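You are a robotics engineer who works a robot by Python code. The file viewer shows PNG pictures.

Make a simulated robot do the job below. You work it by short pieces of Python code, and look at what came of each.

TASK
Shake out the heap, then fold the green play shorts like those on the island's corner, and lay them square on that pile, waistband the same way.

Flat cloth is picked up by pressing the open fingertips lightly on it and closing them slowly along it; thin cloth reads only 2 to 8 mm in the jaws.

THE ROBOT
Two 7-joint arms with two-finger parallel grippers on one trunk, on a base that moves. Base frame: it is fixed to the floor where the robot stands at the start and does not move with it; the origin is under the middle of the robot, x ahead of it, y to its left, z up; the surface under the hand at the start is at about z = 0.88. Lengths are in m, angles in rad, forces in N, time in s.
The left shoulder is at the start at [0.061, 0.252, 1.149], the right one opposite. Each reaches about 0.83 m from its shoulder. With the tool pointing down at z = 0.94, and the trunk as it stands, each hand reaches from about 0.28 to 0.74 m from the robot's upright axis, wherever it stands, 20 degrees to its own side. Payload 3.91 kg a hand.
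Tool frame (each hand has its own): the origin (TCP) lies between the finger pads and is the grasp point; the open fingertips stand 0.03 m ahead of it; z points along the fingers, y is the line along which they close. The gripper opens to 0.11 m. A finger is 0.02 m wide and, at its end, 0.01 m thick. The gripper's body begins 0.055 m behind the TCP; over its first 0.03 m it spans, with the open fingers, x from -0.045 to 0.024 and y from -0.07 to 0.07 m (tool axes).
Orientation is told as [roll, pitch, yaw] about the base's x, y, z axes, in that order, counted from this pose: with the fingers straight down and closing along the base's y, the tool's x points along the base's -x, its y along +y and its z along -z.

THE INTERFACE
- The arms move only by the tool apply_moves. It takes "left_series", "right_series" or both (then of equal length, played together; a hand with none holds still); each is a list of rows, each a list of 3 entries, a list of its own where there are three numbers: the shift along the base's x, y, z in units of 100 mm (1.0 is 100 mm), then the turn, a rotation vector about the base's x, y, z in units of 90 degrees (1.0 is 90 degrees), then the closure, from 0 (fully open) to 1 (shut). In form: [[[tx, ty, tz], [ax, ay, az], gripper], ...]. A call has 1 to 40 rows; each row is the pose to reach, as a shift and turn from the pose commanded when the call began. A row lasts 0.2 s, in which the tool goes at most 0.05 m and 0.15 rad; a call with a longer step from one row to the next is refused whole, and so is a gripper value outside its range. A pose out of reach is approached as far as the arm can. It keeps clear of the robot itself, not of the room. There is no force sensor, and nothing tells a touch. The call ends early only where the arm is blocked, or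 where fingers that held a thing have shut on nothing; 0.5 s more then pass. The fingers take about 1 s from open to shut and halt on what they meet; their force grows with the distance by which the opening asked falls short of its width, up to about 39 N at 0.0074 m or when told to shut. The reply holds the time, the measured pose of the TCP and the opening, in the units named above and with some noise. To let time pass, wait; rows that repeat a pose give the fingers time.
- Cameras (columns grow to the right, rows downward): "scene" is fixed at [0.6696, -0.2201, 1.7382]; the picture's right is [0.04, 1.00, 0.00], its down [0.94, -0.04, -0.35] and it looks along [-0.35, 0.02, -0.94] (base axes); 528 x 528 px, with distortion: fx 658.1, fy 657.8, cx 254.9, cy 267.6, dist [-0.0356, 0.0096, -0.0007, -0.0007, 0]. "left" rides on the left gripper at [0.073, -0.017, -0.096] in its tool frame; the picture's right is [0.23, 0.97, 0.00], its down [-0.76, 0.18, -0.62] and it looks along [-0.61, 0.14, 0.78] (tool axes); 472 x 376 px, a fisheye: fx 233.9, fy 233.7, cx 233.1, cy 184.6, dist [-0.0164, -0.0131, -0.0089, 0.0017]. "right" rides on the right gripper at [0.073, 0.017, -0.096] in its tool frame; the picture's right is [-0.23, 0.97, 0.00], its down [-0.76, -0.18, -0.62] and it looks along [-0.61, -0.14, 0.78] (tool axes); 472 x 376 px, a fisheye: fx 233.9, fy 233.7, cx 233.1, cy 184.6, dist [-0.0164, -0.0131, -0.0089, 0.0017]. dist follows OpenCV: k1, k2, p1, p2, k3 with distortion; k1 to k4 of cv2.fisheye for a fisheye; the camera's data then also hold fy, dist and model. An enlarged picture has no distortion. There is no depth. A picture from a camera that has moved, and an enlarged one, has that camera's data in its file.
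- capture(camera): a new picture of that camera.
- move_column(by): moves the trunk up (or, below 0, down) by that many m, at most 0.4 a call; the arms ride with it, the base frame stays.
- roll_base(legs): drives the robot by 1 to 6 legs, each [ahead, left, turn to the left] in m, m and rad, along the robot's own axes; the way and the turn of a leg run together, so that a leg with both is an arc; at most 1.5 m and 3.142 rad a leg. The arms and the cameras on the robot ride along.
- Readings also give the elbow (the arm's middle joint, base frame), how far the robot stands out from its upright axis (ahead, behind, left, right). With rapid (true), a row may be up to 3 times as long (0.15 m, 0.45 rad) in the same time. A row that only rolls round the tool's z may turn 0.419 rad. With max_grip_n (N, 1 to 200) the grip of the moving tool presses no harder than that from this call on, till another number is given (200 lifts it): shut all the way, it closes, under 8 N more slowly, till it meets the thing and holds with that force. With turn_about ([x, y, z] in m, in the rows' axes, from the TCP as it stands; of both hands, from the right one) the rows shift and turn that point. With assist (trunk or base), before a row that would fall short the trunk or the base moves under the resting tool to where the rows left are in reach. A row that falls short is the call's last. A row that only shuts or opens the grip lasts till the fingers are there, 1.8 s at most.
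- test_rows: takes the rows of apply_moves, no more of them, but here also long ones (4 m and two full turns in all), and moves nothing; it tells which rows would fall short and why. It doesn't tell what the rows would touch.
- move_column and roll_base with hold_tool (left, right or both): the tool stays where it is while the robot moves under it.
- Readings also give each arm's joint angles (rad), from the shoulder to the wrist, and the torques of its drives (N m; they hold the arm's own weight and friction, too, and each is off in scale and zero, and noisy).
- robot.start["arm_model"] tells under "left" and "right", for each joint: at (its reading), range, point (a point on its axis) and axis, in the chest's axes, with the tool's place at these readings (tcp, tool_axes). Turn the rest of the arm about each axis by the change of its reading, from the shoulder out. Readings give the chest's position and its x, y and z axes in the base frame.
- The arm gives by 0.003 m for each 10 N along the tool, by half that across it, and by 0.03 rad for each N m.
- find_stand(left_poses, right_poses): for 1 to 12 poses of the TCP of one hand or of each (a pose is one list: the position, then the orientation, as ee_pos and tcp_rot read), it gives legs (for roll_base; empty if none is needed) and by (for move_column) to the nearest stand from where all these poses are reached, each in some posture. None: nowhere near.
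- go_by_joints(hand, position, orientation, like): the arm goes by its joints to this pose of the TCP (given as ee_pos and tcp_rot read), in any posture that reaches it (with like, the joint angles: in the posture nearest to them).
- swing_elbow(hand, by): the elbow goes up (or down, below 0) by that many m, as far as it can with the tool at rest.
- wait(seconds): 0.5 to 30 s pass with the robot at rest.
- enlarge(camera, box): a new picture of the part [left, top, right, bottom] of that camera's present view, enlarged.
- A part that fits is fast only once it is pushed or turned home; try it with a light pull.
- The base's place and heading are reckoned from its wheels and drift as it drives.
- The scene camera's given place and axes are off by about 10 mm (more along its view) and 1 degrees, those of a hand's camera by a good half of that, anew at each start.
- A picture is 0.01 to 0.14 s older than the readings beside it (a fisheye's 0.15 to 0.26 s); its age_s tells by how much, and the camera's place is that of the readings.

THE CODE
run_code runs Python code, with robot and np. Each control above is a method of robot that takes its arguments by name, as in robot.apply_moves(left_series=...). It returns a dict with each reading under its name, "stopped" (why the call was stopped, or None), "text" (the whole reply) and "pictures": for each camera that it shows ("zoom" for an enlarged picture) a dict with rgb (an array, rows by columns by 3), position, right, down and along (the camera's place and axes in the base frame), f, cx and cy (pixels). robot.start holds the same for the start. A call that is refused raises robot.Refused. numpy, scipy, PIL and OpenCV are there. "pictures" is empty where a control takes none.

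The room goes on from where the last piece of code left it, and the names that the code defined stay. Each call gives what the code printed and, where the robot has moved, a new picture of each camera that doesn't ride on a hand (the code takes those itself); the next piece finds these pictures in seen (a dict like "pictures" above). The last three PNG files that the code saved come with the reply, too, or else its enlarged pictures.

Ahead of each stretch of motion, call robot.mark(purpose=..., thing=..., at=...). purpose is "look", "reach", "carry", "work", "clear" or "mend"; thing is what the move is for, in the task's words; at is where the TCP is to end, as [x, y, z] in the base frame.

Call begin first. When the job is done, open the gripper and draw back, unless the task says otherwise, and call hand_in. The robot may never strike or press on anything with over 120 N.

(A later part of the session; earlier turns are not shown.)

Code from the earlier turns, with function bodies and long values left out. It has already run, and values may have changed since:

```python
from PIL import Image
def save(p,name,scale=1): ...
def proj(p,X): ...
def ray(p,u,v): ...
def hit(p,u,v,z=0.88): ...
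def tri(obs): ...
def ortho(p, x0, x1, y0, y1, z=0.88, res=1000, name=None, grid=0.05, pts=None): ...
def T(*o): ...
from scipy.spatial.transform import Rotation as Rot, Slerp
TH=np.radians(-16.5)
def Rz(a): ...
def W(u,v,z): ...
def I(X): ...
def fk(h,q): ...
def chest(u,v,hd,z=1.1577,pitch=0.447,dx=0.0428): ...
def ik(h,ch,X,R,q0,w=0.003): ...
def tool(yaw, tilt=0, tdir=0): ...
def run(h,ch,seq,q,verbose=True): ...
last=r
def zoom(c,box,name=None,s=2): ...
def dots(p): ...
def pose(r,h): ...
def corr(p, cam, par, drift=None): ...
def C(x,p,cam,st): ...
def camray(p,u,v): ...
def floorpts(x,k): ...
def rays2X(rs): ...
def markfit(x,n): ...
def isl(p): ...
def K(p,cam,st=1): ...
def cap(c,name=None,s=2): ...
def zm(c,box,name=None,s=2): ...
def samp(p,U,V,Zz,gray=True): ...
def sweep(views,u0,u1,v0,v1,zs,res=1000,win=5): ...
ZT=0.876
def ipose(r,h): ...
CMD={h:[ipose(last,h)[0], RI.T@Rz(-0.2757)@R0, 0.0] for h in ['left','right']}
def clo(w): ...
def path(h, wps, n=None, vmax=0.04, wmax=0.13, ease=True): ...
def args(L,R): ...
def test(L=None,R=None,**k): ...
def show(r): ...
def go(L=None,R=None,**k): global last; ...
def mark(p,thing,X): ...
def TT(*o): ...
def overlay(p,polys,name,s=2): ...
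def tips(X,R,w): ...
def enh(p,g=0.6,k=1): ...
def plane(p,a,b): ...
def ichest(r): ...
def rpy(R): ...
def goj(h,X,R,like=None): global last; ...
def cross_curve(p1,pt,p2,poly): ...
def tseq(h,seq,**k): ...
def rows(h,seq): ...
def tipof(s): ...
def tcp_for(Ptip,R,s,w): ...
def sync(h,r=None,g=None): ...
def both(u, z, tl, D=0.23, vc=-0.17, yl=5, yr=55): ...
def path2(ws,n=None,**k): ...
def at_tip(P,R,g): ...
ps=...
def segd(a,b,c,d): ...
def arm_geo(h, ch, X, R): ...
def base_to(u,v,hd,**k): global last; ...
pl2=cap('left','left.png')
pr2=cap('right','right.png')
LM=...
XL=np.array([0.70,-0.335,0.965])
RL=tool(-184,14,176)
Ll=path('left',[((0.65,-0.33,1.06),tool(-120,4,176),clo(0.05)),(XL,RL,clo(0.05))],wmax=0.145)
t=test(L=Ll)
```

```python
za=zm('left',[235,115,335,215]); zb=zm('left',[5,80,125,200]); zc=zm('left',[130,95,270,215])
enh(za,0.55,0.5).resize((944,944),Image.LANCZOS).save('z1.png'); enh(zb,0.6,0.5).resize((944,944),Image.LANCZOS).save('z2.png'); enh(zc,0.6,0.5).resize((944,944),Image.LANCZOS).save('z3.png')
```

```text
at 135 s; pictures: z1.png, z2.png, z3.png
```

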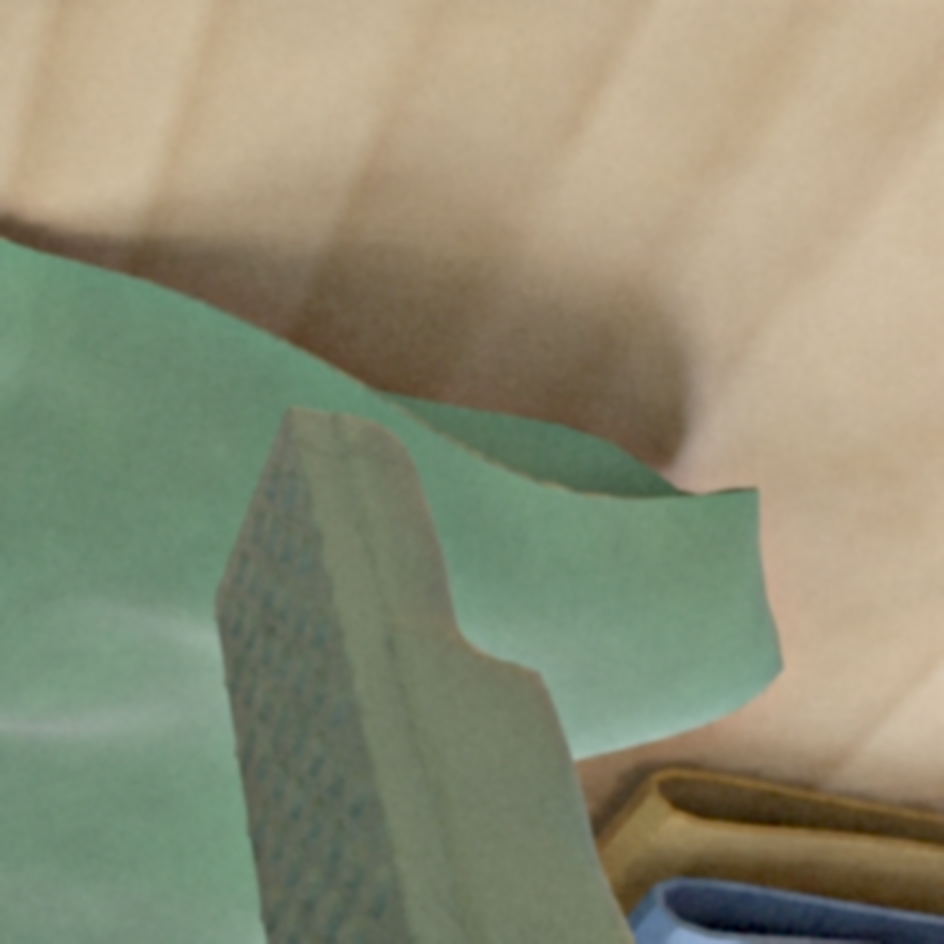

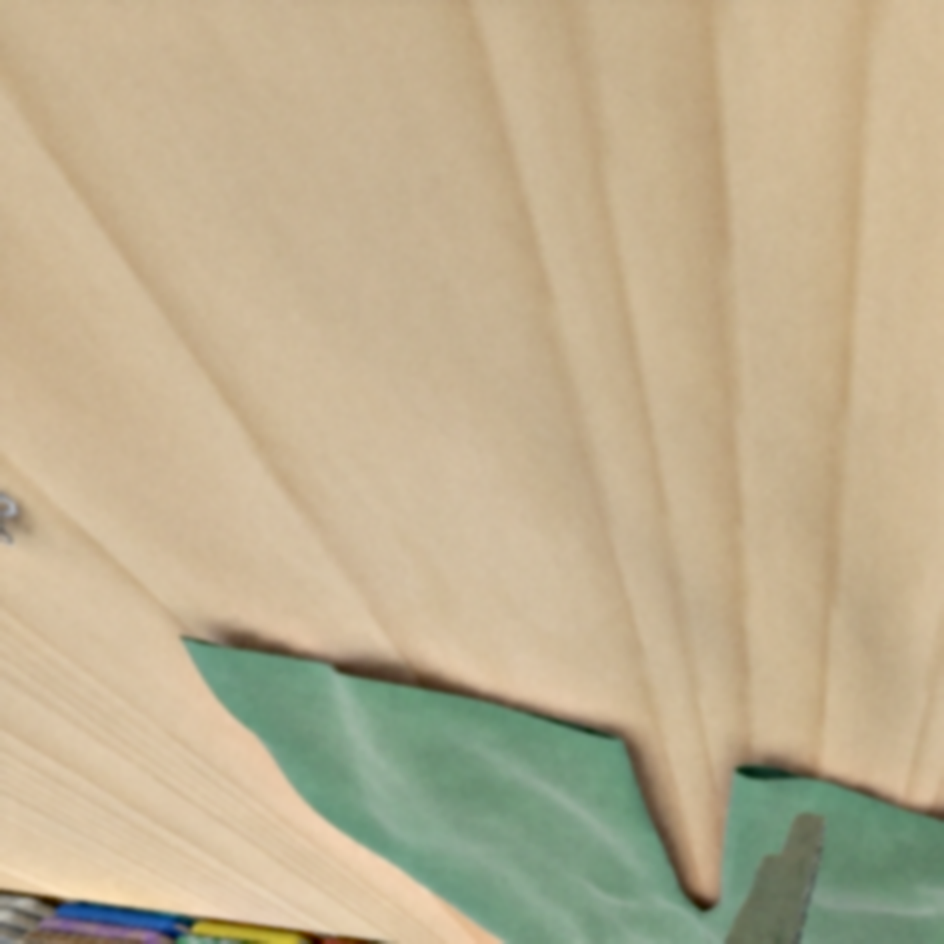

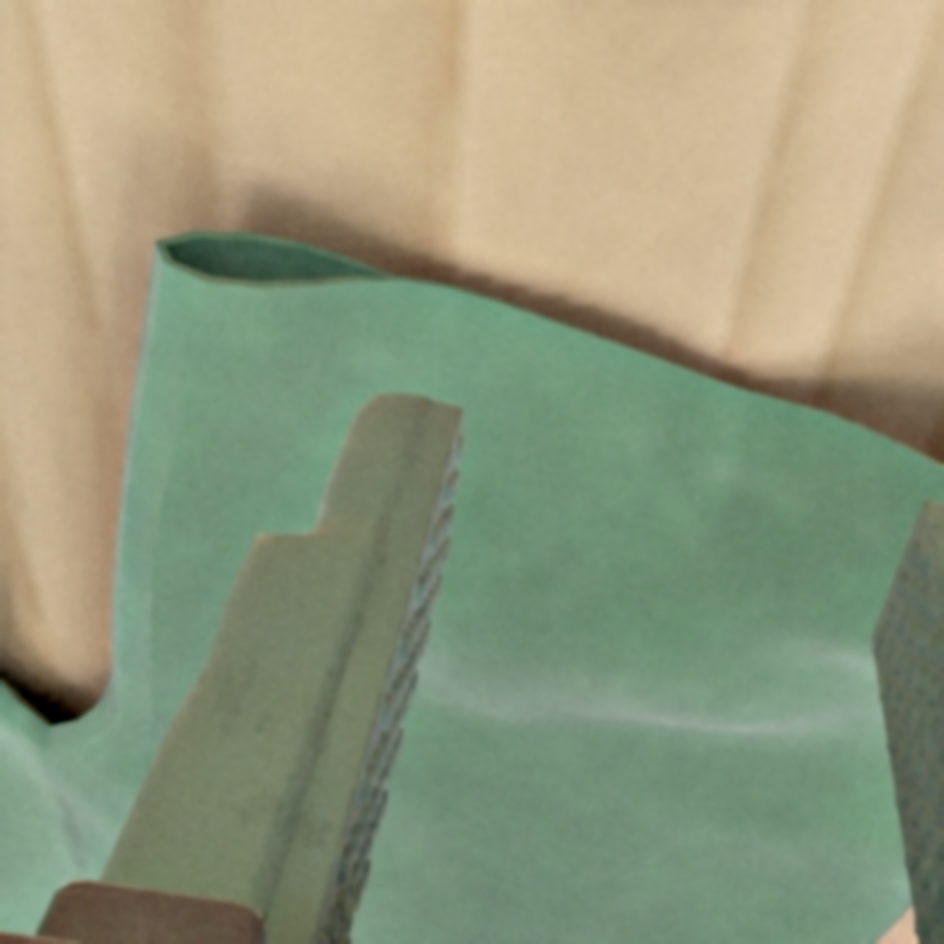

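```python
DV=0.003
wp=0.040
RLf=Rot.from_euler('x',-3,degrees=True).as_matrix()@tool(-184); RRf=Rot.from_euler('x',-3,degrees=True).as_matrix()@tool(-4)
PL=np.array([0.668,-0.091+DV,0.0]); PR=np.array([0.437,-0.105+DV,0.0])   # inner pad places
def pinch(P,z,R,w): return (np.array([P[0],P[1]+w/2,z])-R[:,2]*0.03,R,clo(w))
aL=pinch(PL,0.915,RLf,wp); aR=pinch(PR,0.915,RRf,wp)
Ll=path('left',[((0.685,-0.20,1.0),tool(-184,5,176),clo(0.045)),aL],n=16)
Rr=path('right',[((0.41,-0.33,1.06),tool(-15),clo(0.045)),((0.43,-0.14,0.99),tool(-6),clo(wp)),aR],n=16)
def mirror(P):
    a=np.array([0.42,-0.2275+DV]); d=np.array([1,-0.071]); d/=np.linalg.norm(d); q=np.array(P[:2])-a; return a+2*(q@d)*d-q
QL=mirror(PL); QR=mirror(PR); print(QL,QR)
def arc(P,Q,h,t,z0,z1): 
    s=(1-np.cos(np.pi*t))/2; p=np.array(P[:2])*(1-s)+np.array(Q)*s; return np.array([p[0],p[1],z0*(1-s)+z1*s+h*np.sin(np.pi*t)])
fl=[at_tip(arc(PL,QL,0.115,t_,0.882,0.895),tool(-184),1) for t_ in np.linspace(0,1,9)]
fr=[at_tip(arc(PR,QR,0.095,t_,0.882,0.892),tool(-4),1) for t_ in np.linspace(0,1,9)]
t=test(L=Ll+fl,R=Rr+fr)
if 'every row' in t['text']:
    mark('reach','left side seam of the green play shorts',aL[0])
    r=go(L=Ll,R=Rr); pl=cap('left','left.png'); pr=cap('right','right.png')
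```

```text
[ 0.64622642 -0.39467008] [ 0.41952171 -0.34817304]
right hand would fall short: row 11, 12, 13, 14, 15, 16, 17, 18, 19, 20, 21 (row 11: the arm would meet the robot's body; short by 0.016 m and 0.017 rad; another posture of the arm reaches the last pose; with assist the robot looks for a place from which the rows are in reach)
at 135 s; pictures: scene
```

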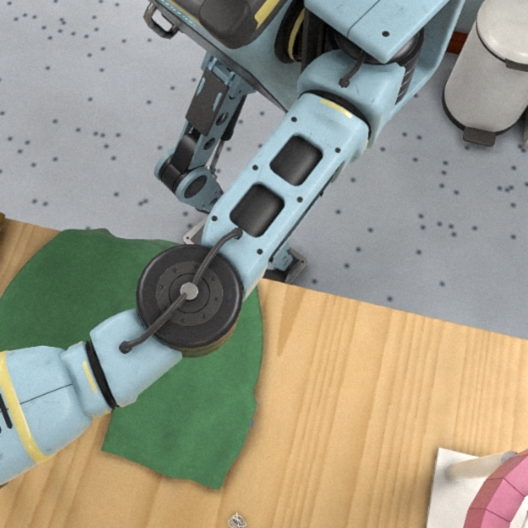

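```python
def geo(h,ch,Ptip,R):
    X=np.array(Ptip)-R[:,2]*0.03; d,S,E,Wr=arm_geo(h,ch,X,R); s=1 if h=='left' else -1
    ab=np.arcsin(s*(ch[1][:,1]@(E-S))/0.334); return d,S,E,Wr,X,ab
out=[]
for bu in (0.0,0.03,0.06,0.09,0.12):
  for bv in (-0.02,-0.06,-0.1,-0.14,-0.18,-0.22):
    for hd_ in (0,-8,-15,-22,-30):
      for tle in (0,20):
        c=chest(bu,bv,np.radians(hd_)); dl=[];dr=[];cl=[];ab=[]
        for t_ in (0,0.35,0.5,0.75,1):
            a=geo('left',c,arc(PL,QL,0.115,t_,0.882,0.895)+[0,0.02*(t_==0),0],tool(0,tle*t_,-30)); b=geo('right',c,arc(PR,QR,0.095,t_,0.882,0.892)+[0,0.02*(t_==0),0],tool(0))
            dl.append(a[0]);dr.append(b[0]);ab.append((a[5],b[5]))
            cl.append(min(segd(p,q,r_,s_) for p,q in ((a[1],a[2]),(a[2],a[3]),(a[3],a[4])) for r_,s_ in ((b[2],b[3]),(b[3],b[4]))))
        ab=np.min(ab,0); out.append((bu,bv,hd_,tle,max(dl),max(dr),ab[0],ab[1],min(cl)))
np.set_printoptions(suppress=True,linewidth=160)
for o in out:
    if o[4]<0.635 and o[5]<0.635 and min(o[6:8])>-0.3: print(np.round(o,3))
c=ichest(last)
for P_ in [Rr[9],Rr[10],Rr[-1]]: print(np.round(P_[0],3),geo('right',c,P_[0]+P_[1][:,2]*0.03,P_[1])[5])
print(geo('left',c,CMD['left'][0]+CMD['left'][1][:,2]*0.03,CMD['left'][1])[5],last['left_joint angles'][1])
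```

```text
[  0.06   -0.02  -30.     20.      0.628   0.49   -0.27   -0.265   0.148]
[  0.09   -0.02  -30.     20.      0.613   0.462  -0.223  -0.232   0.156]
[  0.12   -0.02  -30.     20.      0.598   0.435  -0.203  -0.208   0.16 ]
[  0.12   -0.06  -22.     20.      0.597   0.428  -0.285  -0.193   0.158]
[ 0.12  -0.22   0.    20.     0.56   0.469 -0.295 -0.294  0.154]
[ 0.42  -0.232  1.028] -0.26106911525513316
[ 0.424 -0.199  1.016] -0.35946825543419225
[ 0.437 -0.08   0.945] -0.7873244549881557
0.1453474901194757 0.239
at 135 s; pictures: none, as the robot has not moved
```

```python
def pinch(P,z,R,w,s=1):
    # P: inner pad place; the opening extends toward +v along the closing line
    y=R[:,1]*np.sign(R[1,1]); return (np.array([P[0],P[1],z])+y*w/2-R[:,2]*0.03,R,clo(w))
for hd_,tl in [(35,30),(35,38),(45,35),(45,42),(55,40),(55,48)]:
    RRf=tool(hd_,tl,hd_); aR=pinch(PR,0.915,RRf,wp)
    Rr=path('right',[((0.39,-0.33,1.06),tool(hd_/2,tl/2,hd_),clo(0.045)),(aR[0]+[-0.01,-0.03,0.04],RRf,clo(wp)),aR],n=16)
    fr=[at_tip(arc(PR,QR,0.095,t_,0.882,0.892),tool(hd_*(1-t_)-30*t_,tl*(1-t_),hd_),1) for t_ in np.linspace(0,1,9)]
    print(hd_,tl,end=' '); t=test(L=Ll+fl,R=Rr+fr)
```

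```text
35 30 right hand would fall short: row 15, 16 (row 15: the arm would meet the robot's body; short by 0.027 m and 0.0 rad; another posture of the arm reaches the last pose; with assist the robot looks for a place from which the rows are in reach)
35 38 every row is in reach
45 35 every row is in reach
45 42 every row is in reach
55 40 every row is in reach
55 48 every row is in reach
at 135 s; pictures: scene
```

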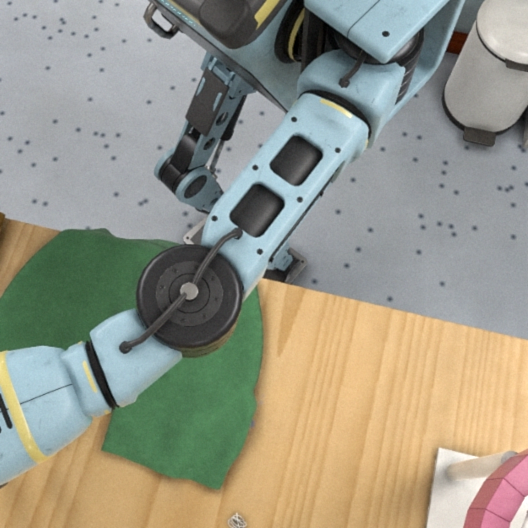

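```python
PR=np.array([0.450,-0.096,0]); QR=mirror(PR)
RRf=tool(35,38,35); RRf=Rot.from_rotvec(np.radians(-3)*np.array([np.cos(np.radians(35)),np.sin(np.radians(35)),0])).as_matrix()@RRf
aR=pinch(PR,0.915,RRf,wp); aL=pinch(PL,0.910,RLf,wp)
Ll=path('left',[((0.685,-0.20,1.0),tool(-184,5,176),clo(0.045)),aL],n=16)
Rr=path('right',[((0.39,-0.33,1.06),tool(15,20,35),clo(0.045)),(aR[0]+[-0.008,-0.03,0.04],RRf,clo(wp)),aR],n=16)
def rfold(t_): 
    hd_=35*(1-t_)-35*t_; return tool(hd_,38-13*t_,hd_)
fr=[at_tip(arc(PR,QR,0.10,t_,0.888,0.897),rfold(t_),1) for t_ in np.linspace(0,1,9)]
t=test(L=Ll+[pinch(PL,0.88,RLf,wp)]+fl,R=Rr+[pinch(PR,0.884,RRf,wp)]+fr)
if 'every row' in t['text']:
    mark('reach','left side seam of the green play shorts',aL[0])
    r=go(L=Ll,R=Rr); pl=cap('left'); pr=cap('right'); zl=zm('left',[140,60,330,250]); zr=zm('right',[140,60,330,250])
    overlay(zl,[(t_,'red') for t_ in tips(*pinch(PL,0.882,RLf,wp)[:2],wp)],'z1.png'); overlay(zr,[(t_,'red') for t_ in tips(*pinch(PR,0.887,RRf,wp)[:2],wp)],'z2.png')
```

```text
right hand would fall short: row 15, 16, 17 (row 15: the arm would meet the robot's body; short by 0.01 m and 0.0 rad; another posture of the arm reaches the last pose; with assist the robot looks for a place from which the rows are in reach)
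at 135 s; pictures: scene
```

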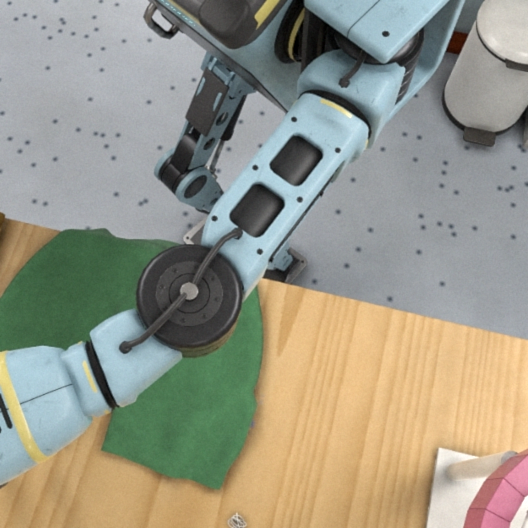

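```python
PR=np.array([0.452,-0.096,0]); QR=mirror(PR)
for H0,T0 in [(42,39),(45,41),(50,42)]:
    RRf=Rot.from_rotvec(np.radians(-2)*np.array([np.cos(np.radians(H0)),np.sin(np.radians(H0)),0])).as_matrix()@tool(H0,T0,H0)
    aR=pinch(PR,0.915,RRf,wp)
    Rr=path('right',[((0.39,-0.33,1.06),tool(18,22,H0),clo(0.045)),(aR[0]+[-0.008,-0.03,0.04],RRf,clo(wp)),aR],n=16)
    def rfold(t_): 
        hd_=H0*(1-t_)-40*t_; return tool(hd_,T0+(25-T0)*t_,hd_)
    fr=[at_tip(arc(PR,QR,0.10,t_,0.888,0.897),rfold(t_),1) for t_ in np.linspace(0,1,9)]
    print(H0,T0); t=test(L=Ll+[pinch(PL,0.88,RLf,wp)]+fl,R=Rr+[pinch(PR+[0,0.004,0],0.882,RRf,wp)]+fr)
    if 'every row' in t['text']: break
if 'every row' in t['text']:
    mark('reach','left side seam of the green play shorts',aL[0])
    r=go(L=Ll,R=Rr); pl=cap('left'); pr=cap('right'); zl=zm('left',[140,60,330,250]); zr=zm('right',[140,60,330,250])
    overlay(zl,[(t_,'red') for t_ in tips(*pinch(PL,0.882,RLf,wp)[:2],wp)],'z1.png'); overlay(zr,[(t_,'red') for t_ in tips(*pinch(PR,0.887,RRf,wp)[:2],wp)],'z2.png')
```

```text
42 39
every row is in reach
left pos [ 0.6697 -0.0666  0.9396] d(mm) [ 0.3 -0.1  0.7] rot err [ 0.006  0.005 -0.007] w 0.0397 q [1.902, 1.211, -1.489, 1.772, 1.555, -1.515, -2.154] tq [13.11, 0.21, 8.96, 0.6, 0.04, -0.03, -0.16] elb [0.5  0.2  1.14]
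right pos [ 0.4242 -0.0936  0.9376] d(mm) [ 0.2 -0.4 -0. ] rot err [-0.001  0.001  0.002] w 0.0397 q [1.778, -0.286, -1.632, 1.787, 0.805, -1.204, 0.909] tq [13.13, -3.25, 7.16, 2.36, -0.39, 0.34, 0.04] elb [ 0.3  -0.48  1.07]
t 139.1 stopped None chest [ 0.085 -0.208  1.158]
["left joints allow a turn about the tool's z of: [0.698, -5.061]", "right joints allow a turn about the tool's z of: [1.396, -0.349]"]
at 139 s; pictures: scene, z1.png, z2.png
```

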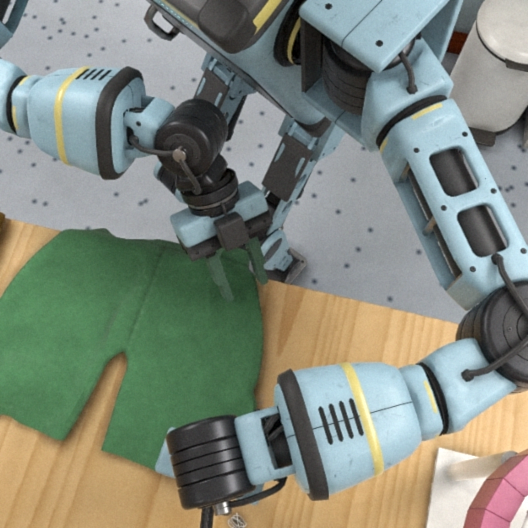

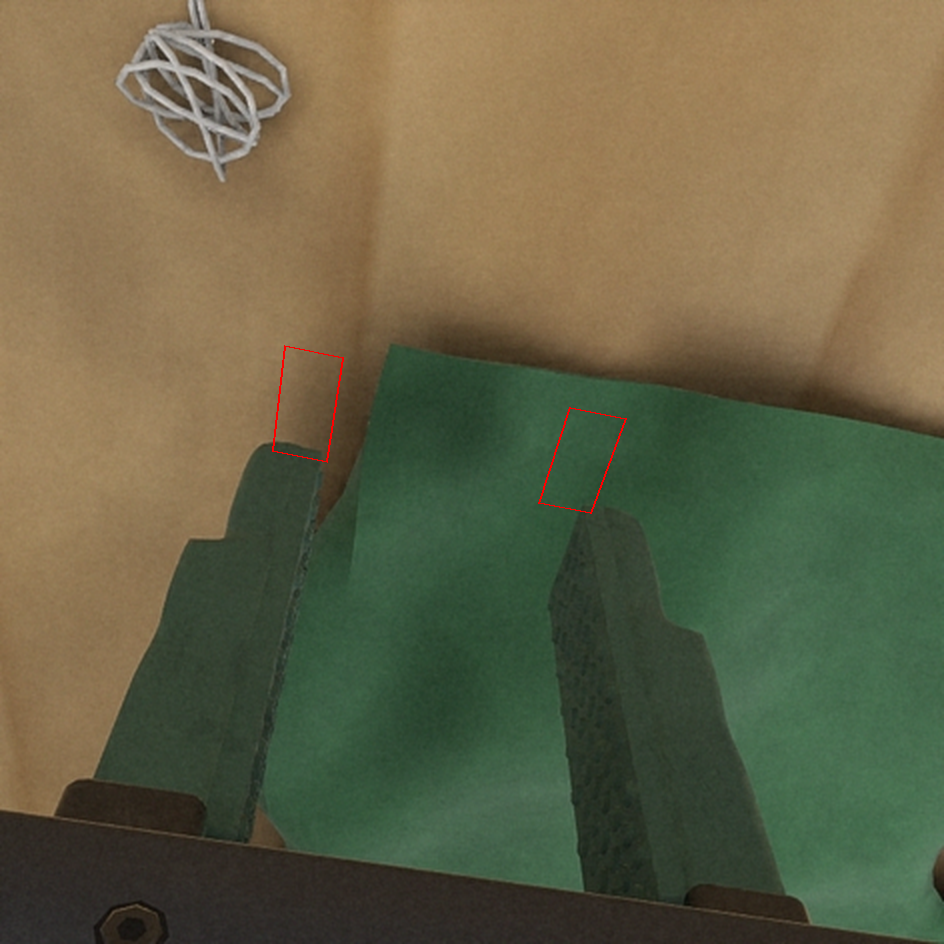

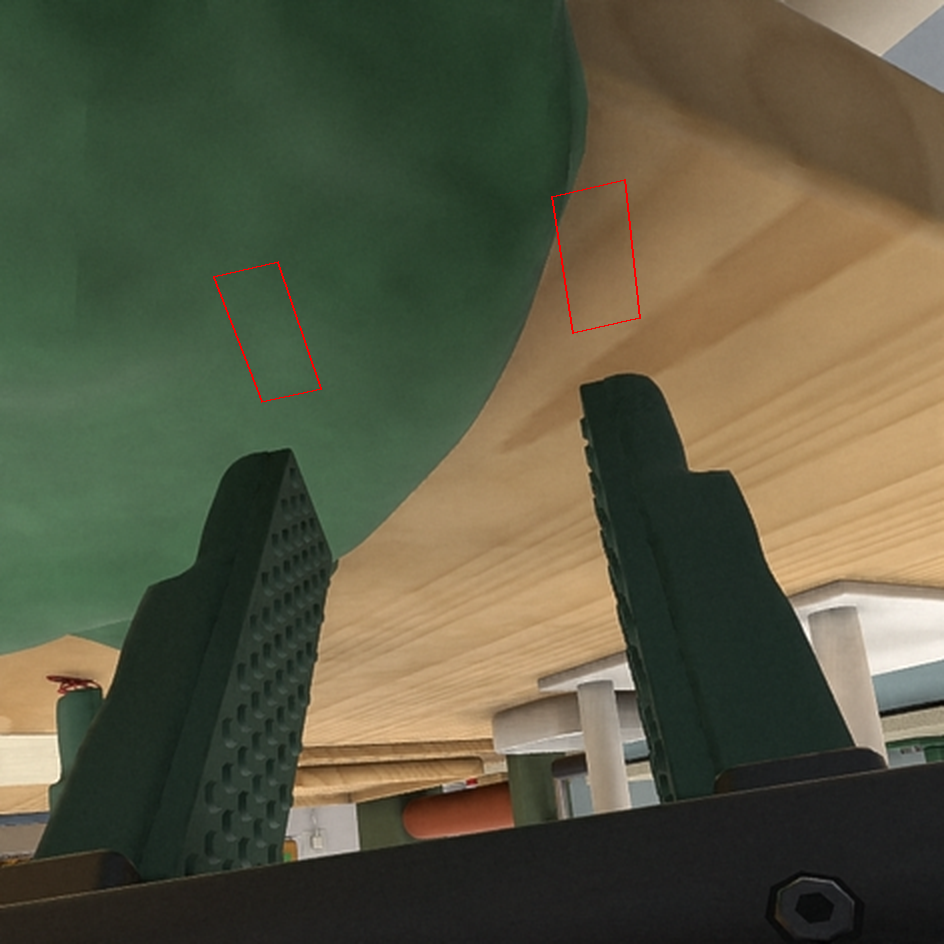

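```python
for z in (0.870,0.876,0.882):
    print(z,'wedge',np.round(hit(zr,507/2,447/2,z),4),'edge',np.round(hit(zr,700/2,115/2,z),4),np.round(hit(zr,900/2,205/2,z),4),'| corner',np.round(hit(zl,391/2,345/2,z+0.007),4),'white',np.round(hit(zl,203/2,90/2,z+0.006),4))
print(hit(ps,1015/2/2*0+279,355,ZT))
```

```text
0.87 wedge [ 0.5121 -0.0133  0.87  ] edge [ 0.4066 -0.054   0.87  ] [ 0.4069 -0.0066  0.87  ] | corner [ 0.6829 -0.0567  0.877 ] white [ 0.7173 -0.0255  0.876 ]
0.876 wedge [ 0.5006 -0.0222  0.876 ] edge [ 0.4018 -0.0603  0.876 ] [ 0.4021 -0.0159  0.876 ] | corner [ 0.6855 -0.0564  0.883 ] white [ 0.7186 -0.0265  0.882 ]
0.882 wedge [ 0.4892 -0.0311  0.882 ] edge [ 0.397  -0.0666  0.882 ] [ 0.3973 -0.0252  0.882 ] | corner [ 0.688  -0.0562  0.889 ] white [ 0.7198 -0.0274  0.888 ]
[ 0.51017738 -0.03119012  0.876     ]
at 139 s; pictures: none, as the robot has not moved
```

```python
PL=np.array([0.664,-0.086,0]); wl=0.041; wr=0.045
bL=pinch(PL,0.8785,RLf,wl); bR=pinch(PR,0.8835,RRf,wr)
Ll=path('left',[bL],n=5); Rr=path('right',[bR],n=5)
t=test(L=Ll,R=Rr)
if 'every row' in t['text']:
    mark('reach','left side seam of the green play shorts',bL[0])
    r=go(L=Ll,R=Rr); zl=zm('left',[140,60,330,250],'z1.png'); zr=zm('right',[140,60,330,250],'z2.png')
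```

```text
every row is in reach
left pos [ 0.6658 -0.0646  0.9132] d(mm) [ 0.3 -0.6  5.8] rot err [-0.004 -0.001 -0.007] w 0.0397 q [1.845, 1.223, -1.499, 1.784, 1.522, -1.445, -2.152] tq [7.71, -0.12, 5.12, 1.53, 0.21, -0.38, -0.1] elb [0.49 0.2  1.13]
right pos [ 0.4215 -0.0916  0.9068] d(mm) [-0.9 -0.3  0.8] rot err [-0.001 -0.002  0.002] w 0.0456 q [1.723, -0.283, -1.693, 1.768, 0.738, -1.166, 0.92] tq [11.93, -3.59, 6.21, 2.81, -0.06, 0.05, 0.06] elb [ 0.3  -0.48  1.06]
t 140.4 stopped None chest [ 0.084 -0.208  1.159]
["left joints allow a turn about the tool's z of: [0.873, -5.061]", "right joints allow a turn about the tool's z of: [1.571, -0.349]"]
at 140 s; pictures: scene, z1.png, z2.png
```

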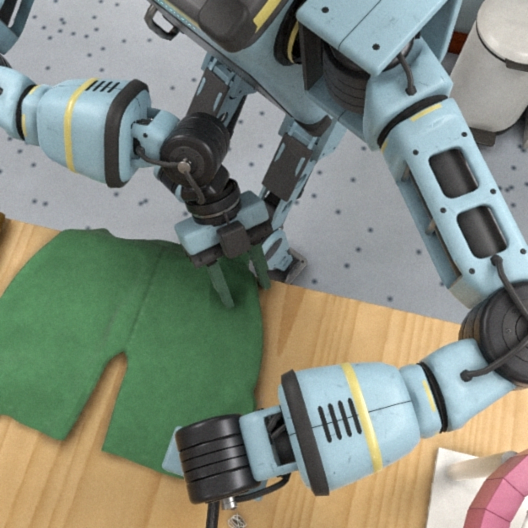

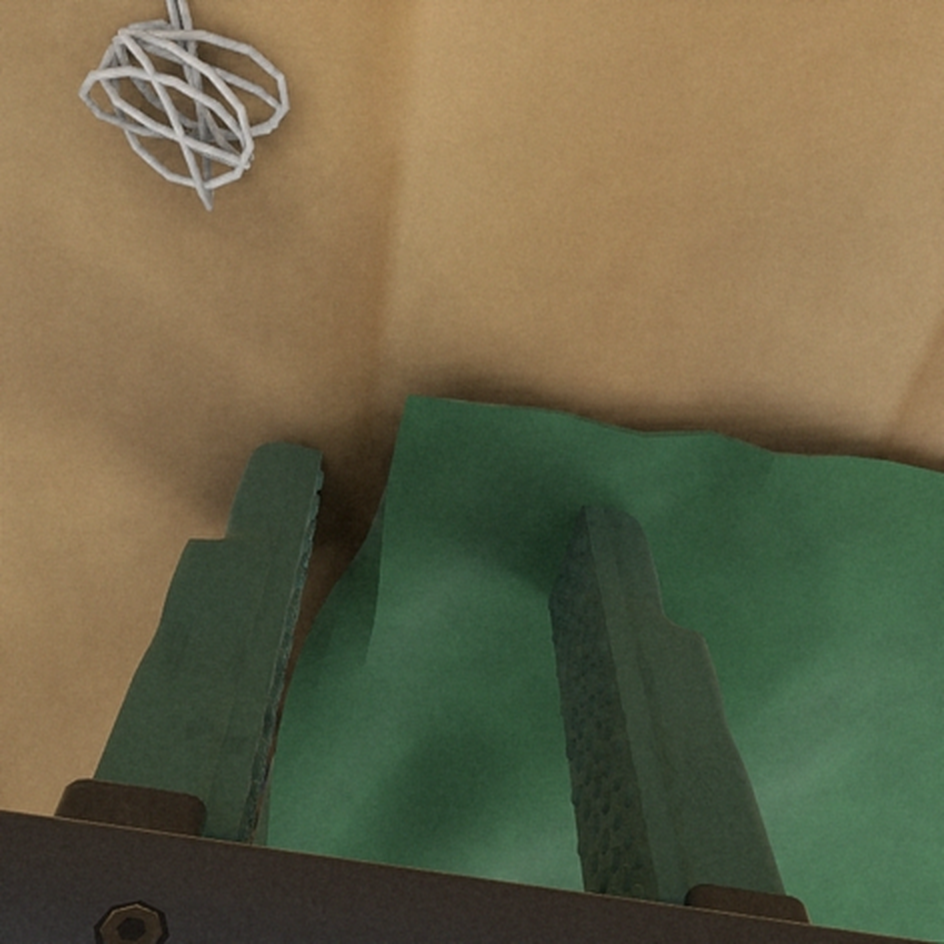

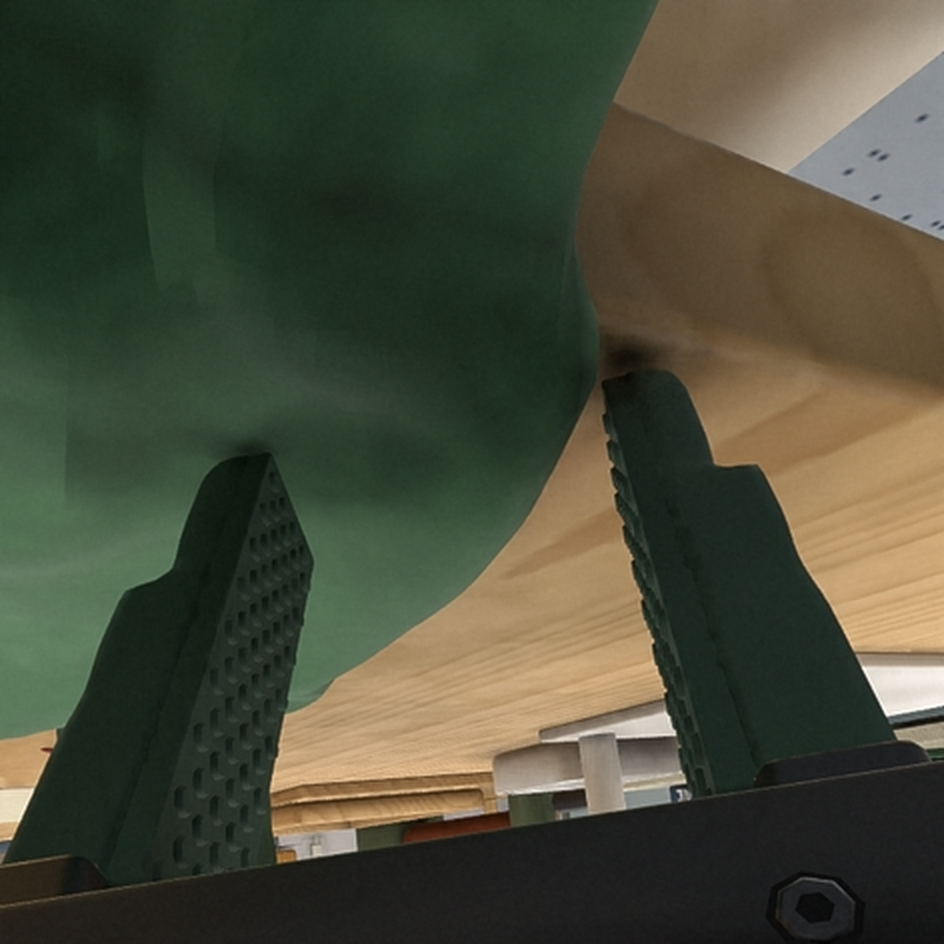

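```python
Ll=[pinch(PL,0.8815,RLf,wl)]; Rr=[pinch(PR,0.8818,RRf,wr)]
yl=RLf[:,1]*np.sign(RLf[1,1]); yr=RRf[:,1]*np.sign(RRf[1,1]); yl[2]=0; yr[2]=0
for t_ in np.linspace(0,1,8)[1:]:
    a=pinch(PL+yl*0.006*t_,0.8815,RLf,wl*(1-t_)); b=pinch(PR+yr*0.006*t_,0.8818,RRf,wr*(1-t_))
    Ll.append(a); Rr.append(b)
Ll.append(Ll[-1]); Rr.append(Rr[-1])
r=go(L=Ll,R=Rr); zl=zm('left',[140,60,330,250],'z1.png'); zr=zm('right',[140,60,330,250],'z2.png')
```

```text
left pos [ 0.6638 -0.0776  0.9139] d(mm) [-0.7  0.9  2.4] rot err [-0.002  0.002 -0.007] w 0.0081 q [1.874, 1.19, -1.536, 1.78, 1.527, -1.442, -2.122] tq [10.43, -0.84, 7.08, 0.94, 0.09, 0.34, -0.21] elb [0.5  0.19 1.13]
right pos [ 0.4315 -0.1025  0.9072] d(mm) [-1.9  1.1  2.1] rot err [-0.001 -0.006 -0.001] w 0.0028 q [1.726, -0.253, -1.686, 1.763, 0.745, -1.145, 0.892] tq [12.24, -2.94, 5.6, 0.79, 0.07, -0.39, -0.06] elb [ 0.3  -0.48  1.06]
t 142.5 stopped None chest [ 0.084 -0.207  1.159]
["left joints allow a turn about the tool's z of: [0.873, -5.061]", "right joints allow a turn about the tool's z of: [1.745, -0.698]"]
at 143 s; pictures: scene, z1.png, z2.png
```

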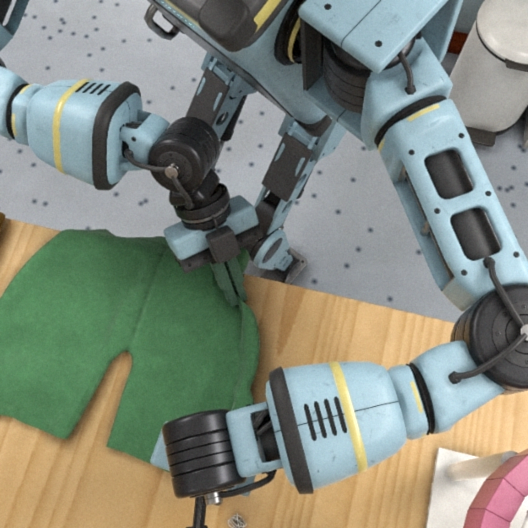

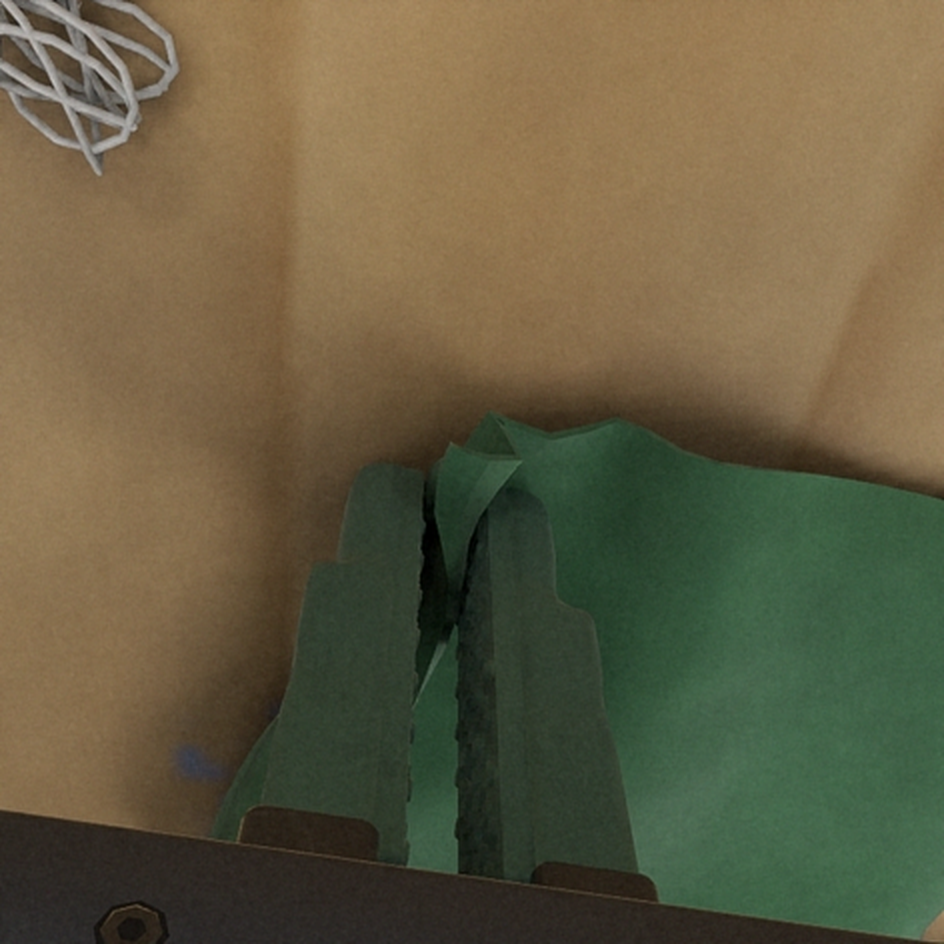

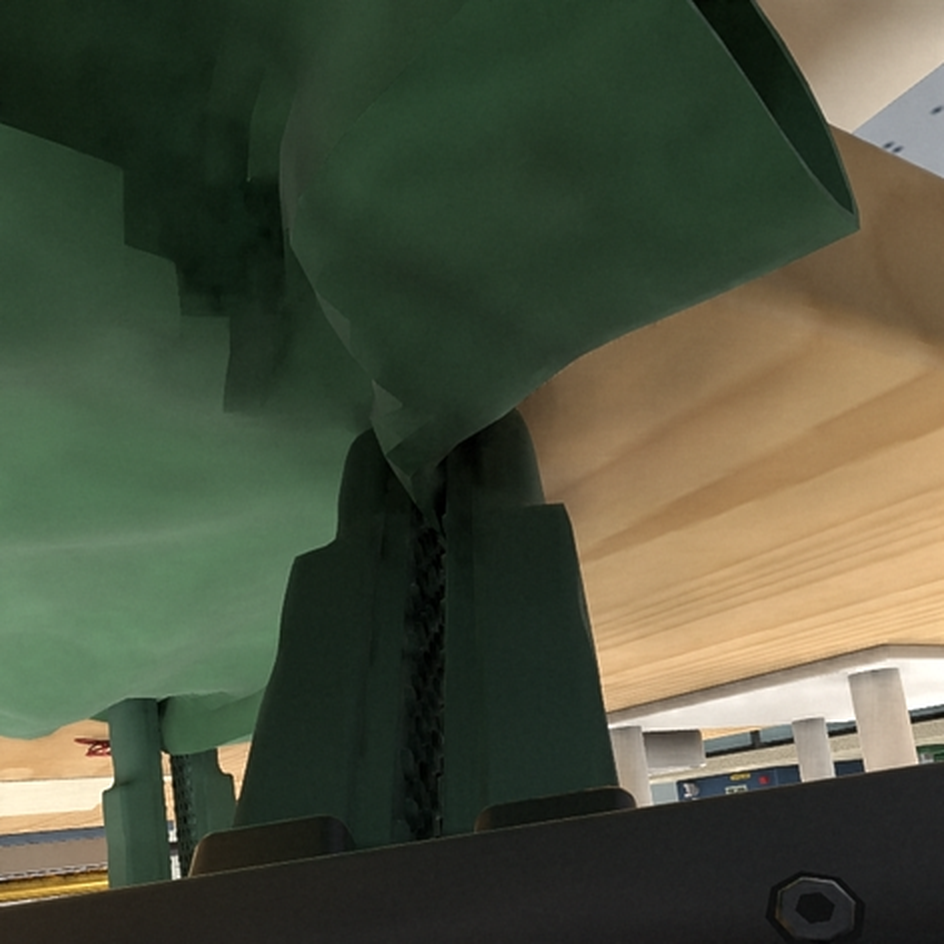

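```python
PL1=np.array([0.664,-0.080]); PR1=np.array([0.448,-0.0915]); QL=np.array([0.647,-0.388]); QR=np.array([0.438,-0.345])
def rfold(t_): 
    hd_=42*(1-t_)-42*t_; return tool(hd_,39+(27-39)*t_,hd_)
ts=np.linspace(0,0.92,22)[1:]
def arc2(P,Q,h,t,z0,z1):
    s=0.65*(1-np.cos(np.pi*t))/2+0.35*t; p=np.array(P[:2])*(1-s)+np.array(Q)*s; return np.array([p[0],p[1],z0*(1-s)+z1*s+h*np.sin(np.pi*t)])
fl=[at_tip(arc2(PL1,QL,0.112,t_,0.884,0.895),tool(-184),1) for t_ in ts]
fr=[at_tip(arc2(PR1,QR,0.092,t_,0.886,0.897),rfold(t_),1) for t_ in ts]
print(np.round(fl[-1][0],3),np.round(fr[-1][0],3))
t=test(L=fl,R=fr)
if 'every row' in t['text']:
    mark('work','green play shorts: fold leg onto leg',fl[-1][0])
    r=go(L=fl,R=fr); pl=cap('left','left.png'); pr=cap('right','right.png')
```

```text
[ 0.648 -0.376  0.952] [ 0.427 -0.327  0.946]
every row is in reach
left pos [ 0.6464 -0.3761  0.9522] d(mm) [-1.2  0.1 -0.2] rot err [ 0.     0.002 -0.004] w 0.0025 q [1.976, 0.328, -1.524, 1.155, 1.524, -1.588, -1.881] tq [21.03, -1.22, 8.81, 1.22, 0.02, 0.09, -0.07] elb [ 0.55 -0.08  1.14]
right pos [ 0.4269 -0.3267  0.9457] d(mm) [-0.   0.5 -0.3] rot err [-0.001  0.002 -0.003] w 0.0028 q [1.962, 0.009, -1.641, 1.943, 1.059, -1.749, 2.019] tq [15.51, -0.72, 6.62, 0.76, -0.43, -0.42, 0.02] elb [ 0.28 -0.57  1.13]
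t 147.4 stopped None chest [ 0.085 -0.208  1.159]
["left joints allow a turn about the tool's z of: [1.047, -4.887]", "right joints allow a turn about the tool's z of: [1.047, -5.061]"]
at 147 s; pictures: scene, left.png, right.png
```

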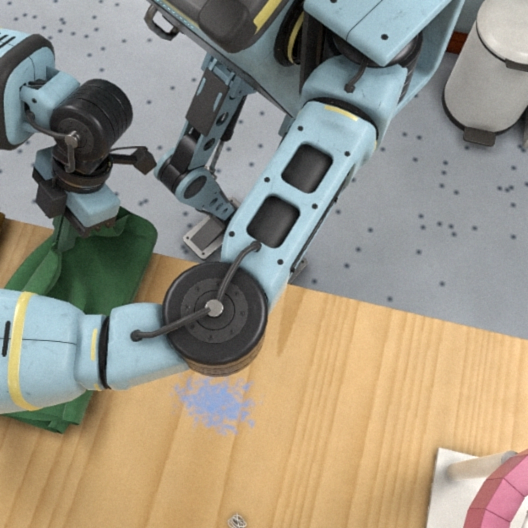

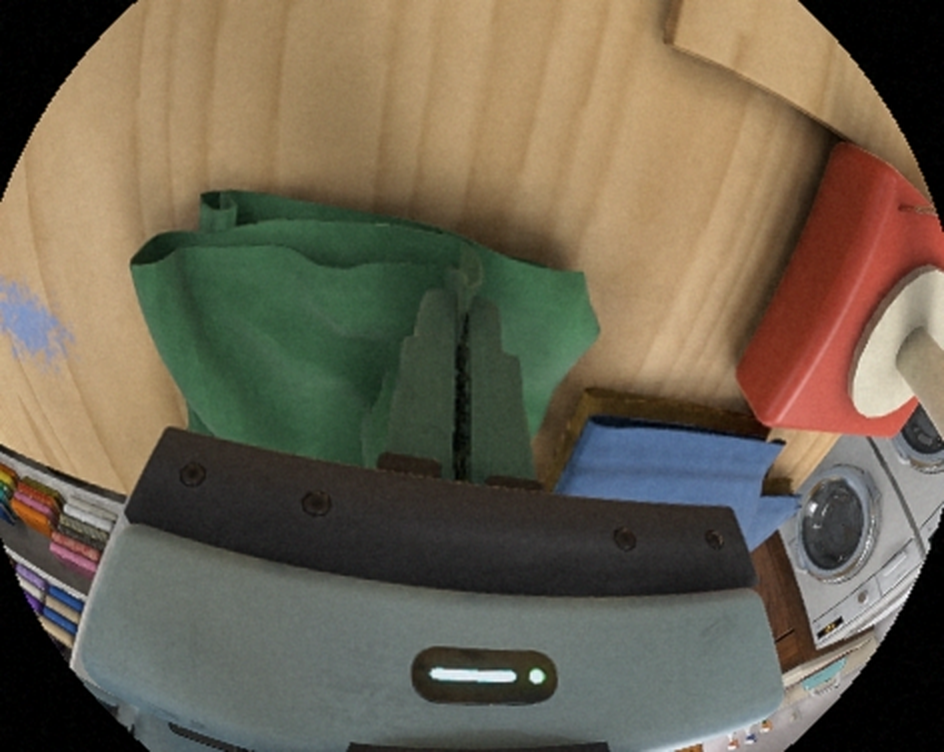

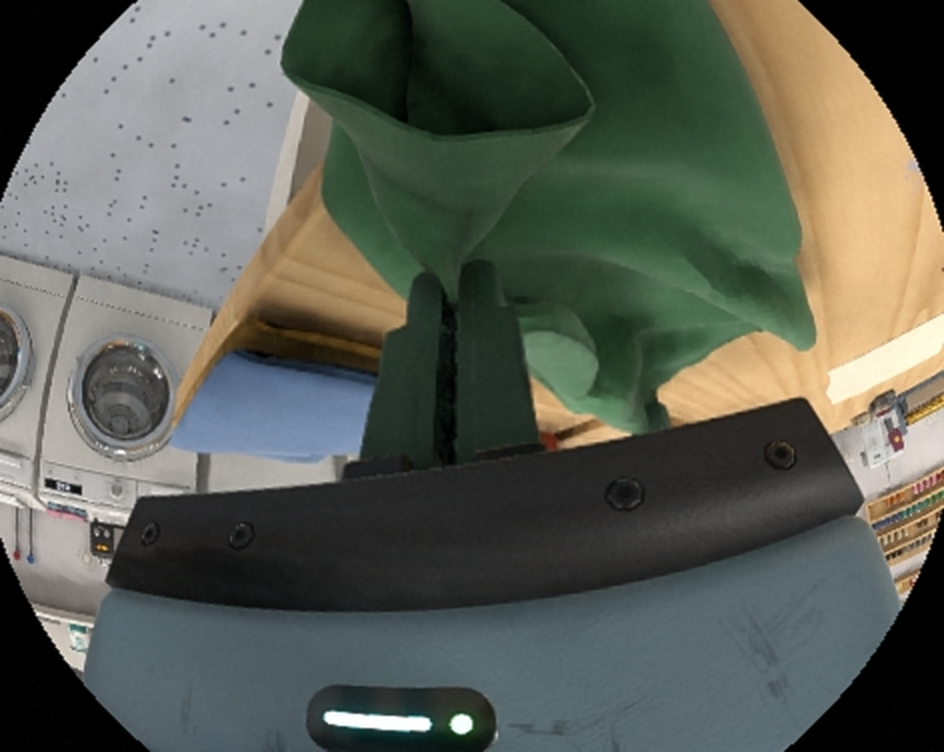

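```python
ps=cap('scene'); zl=zm('left',[55,80,310,230]); zs=zm('scene',[0,180,200,450])
ortho(zl,0.45,0.72,-0.48,-0.18,z=0.893,res=3200,name='o1.png',grid=0.02)
enh(zs,0.7,0.7).resize((1056,1056),Image.LANCZOS).save('z1.png')
zr=zm('right',[130,0,330,150]); enh(zr,0.6,0.5).resize((944,944),Image.LANCZOS).save('z2.png')
```

```text
at 147 s; pictures: o1.png, z1.png, z2.png
```

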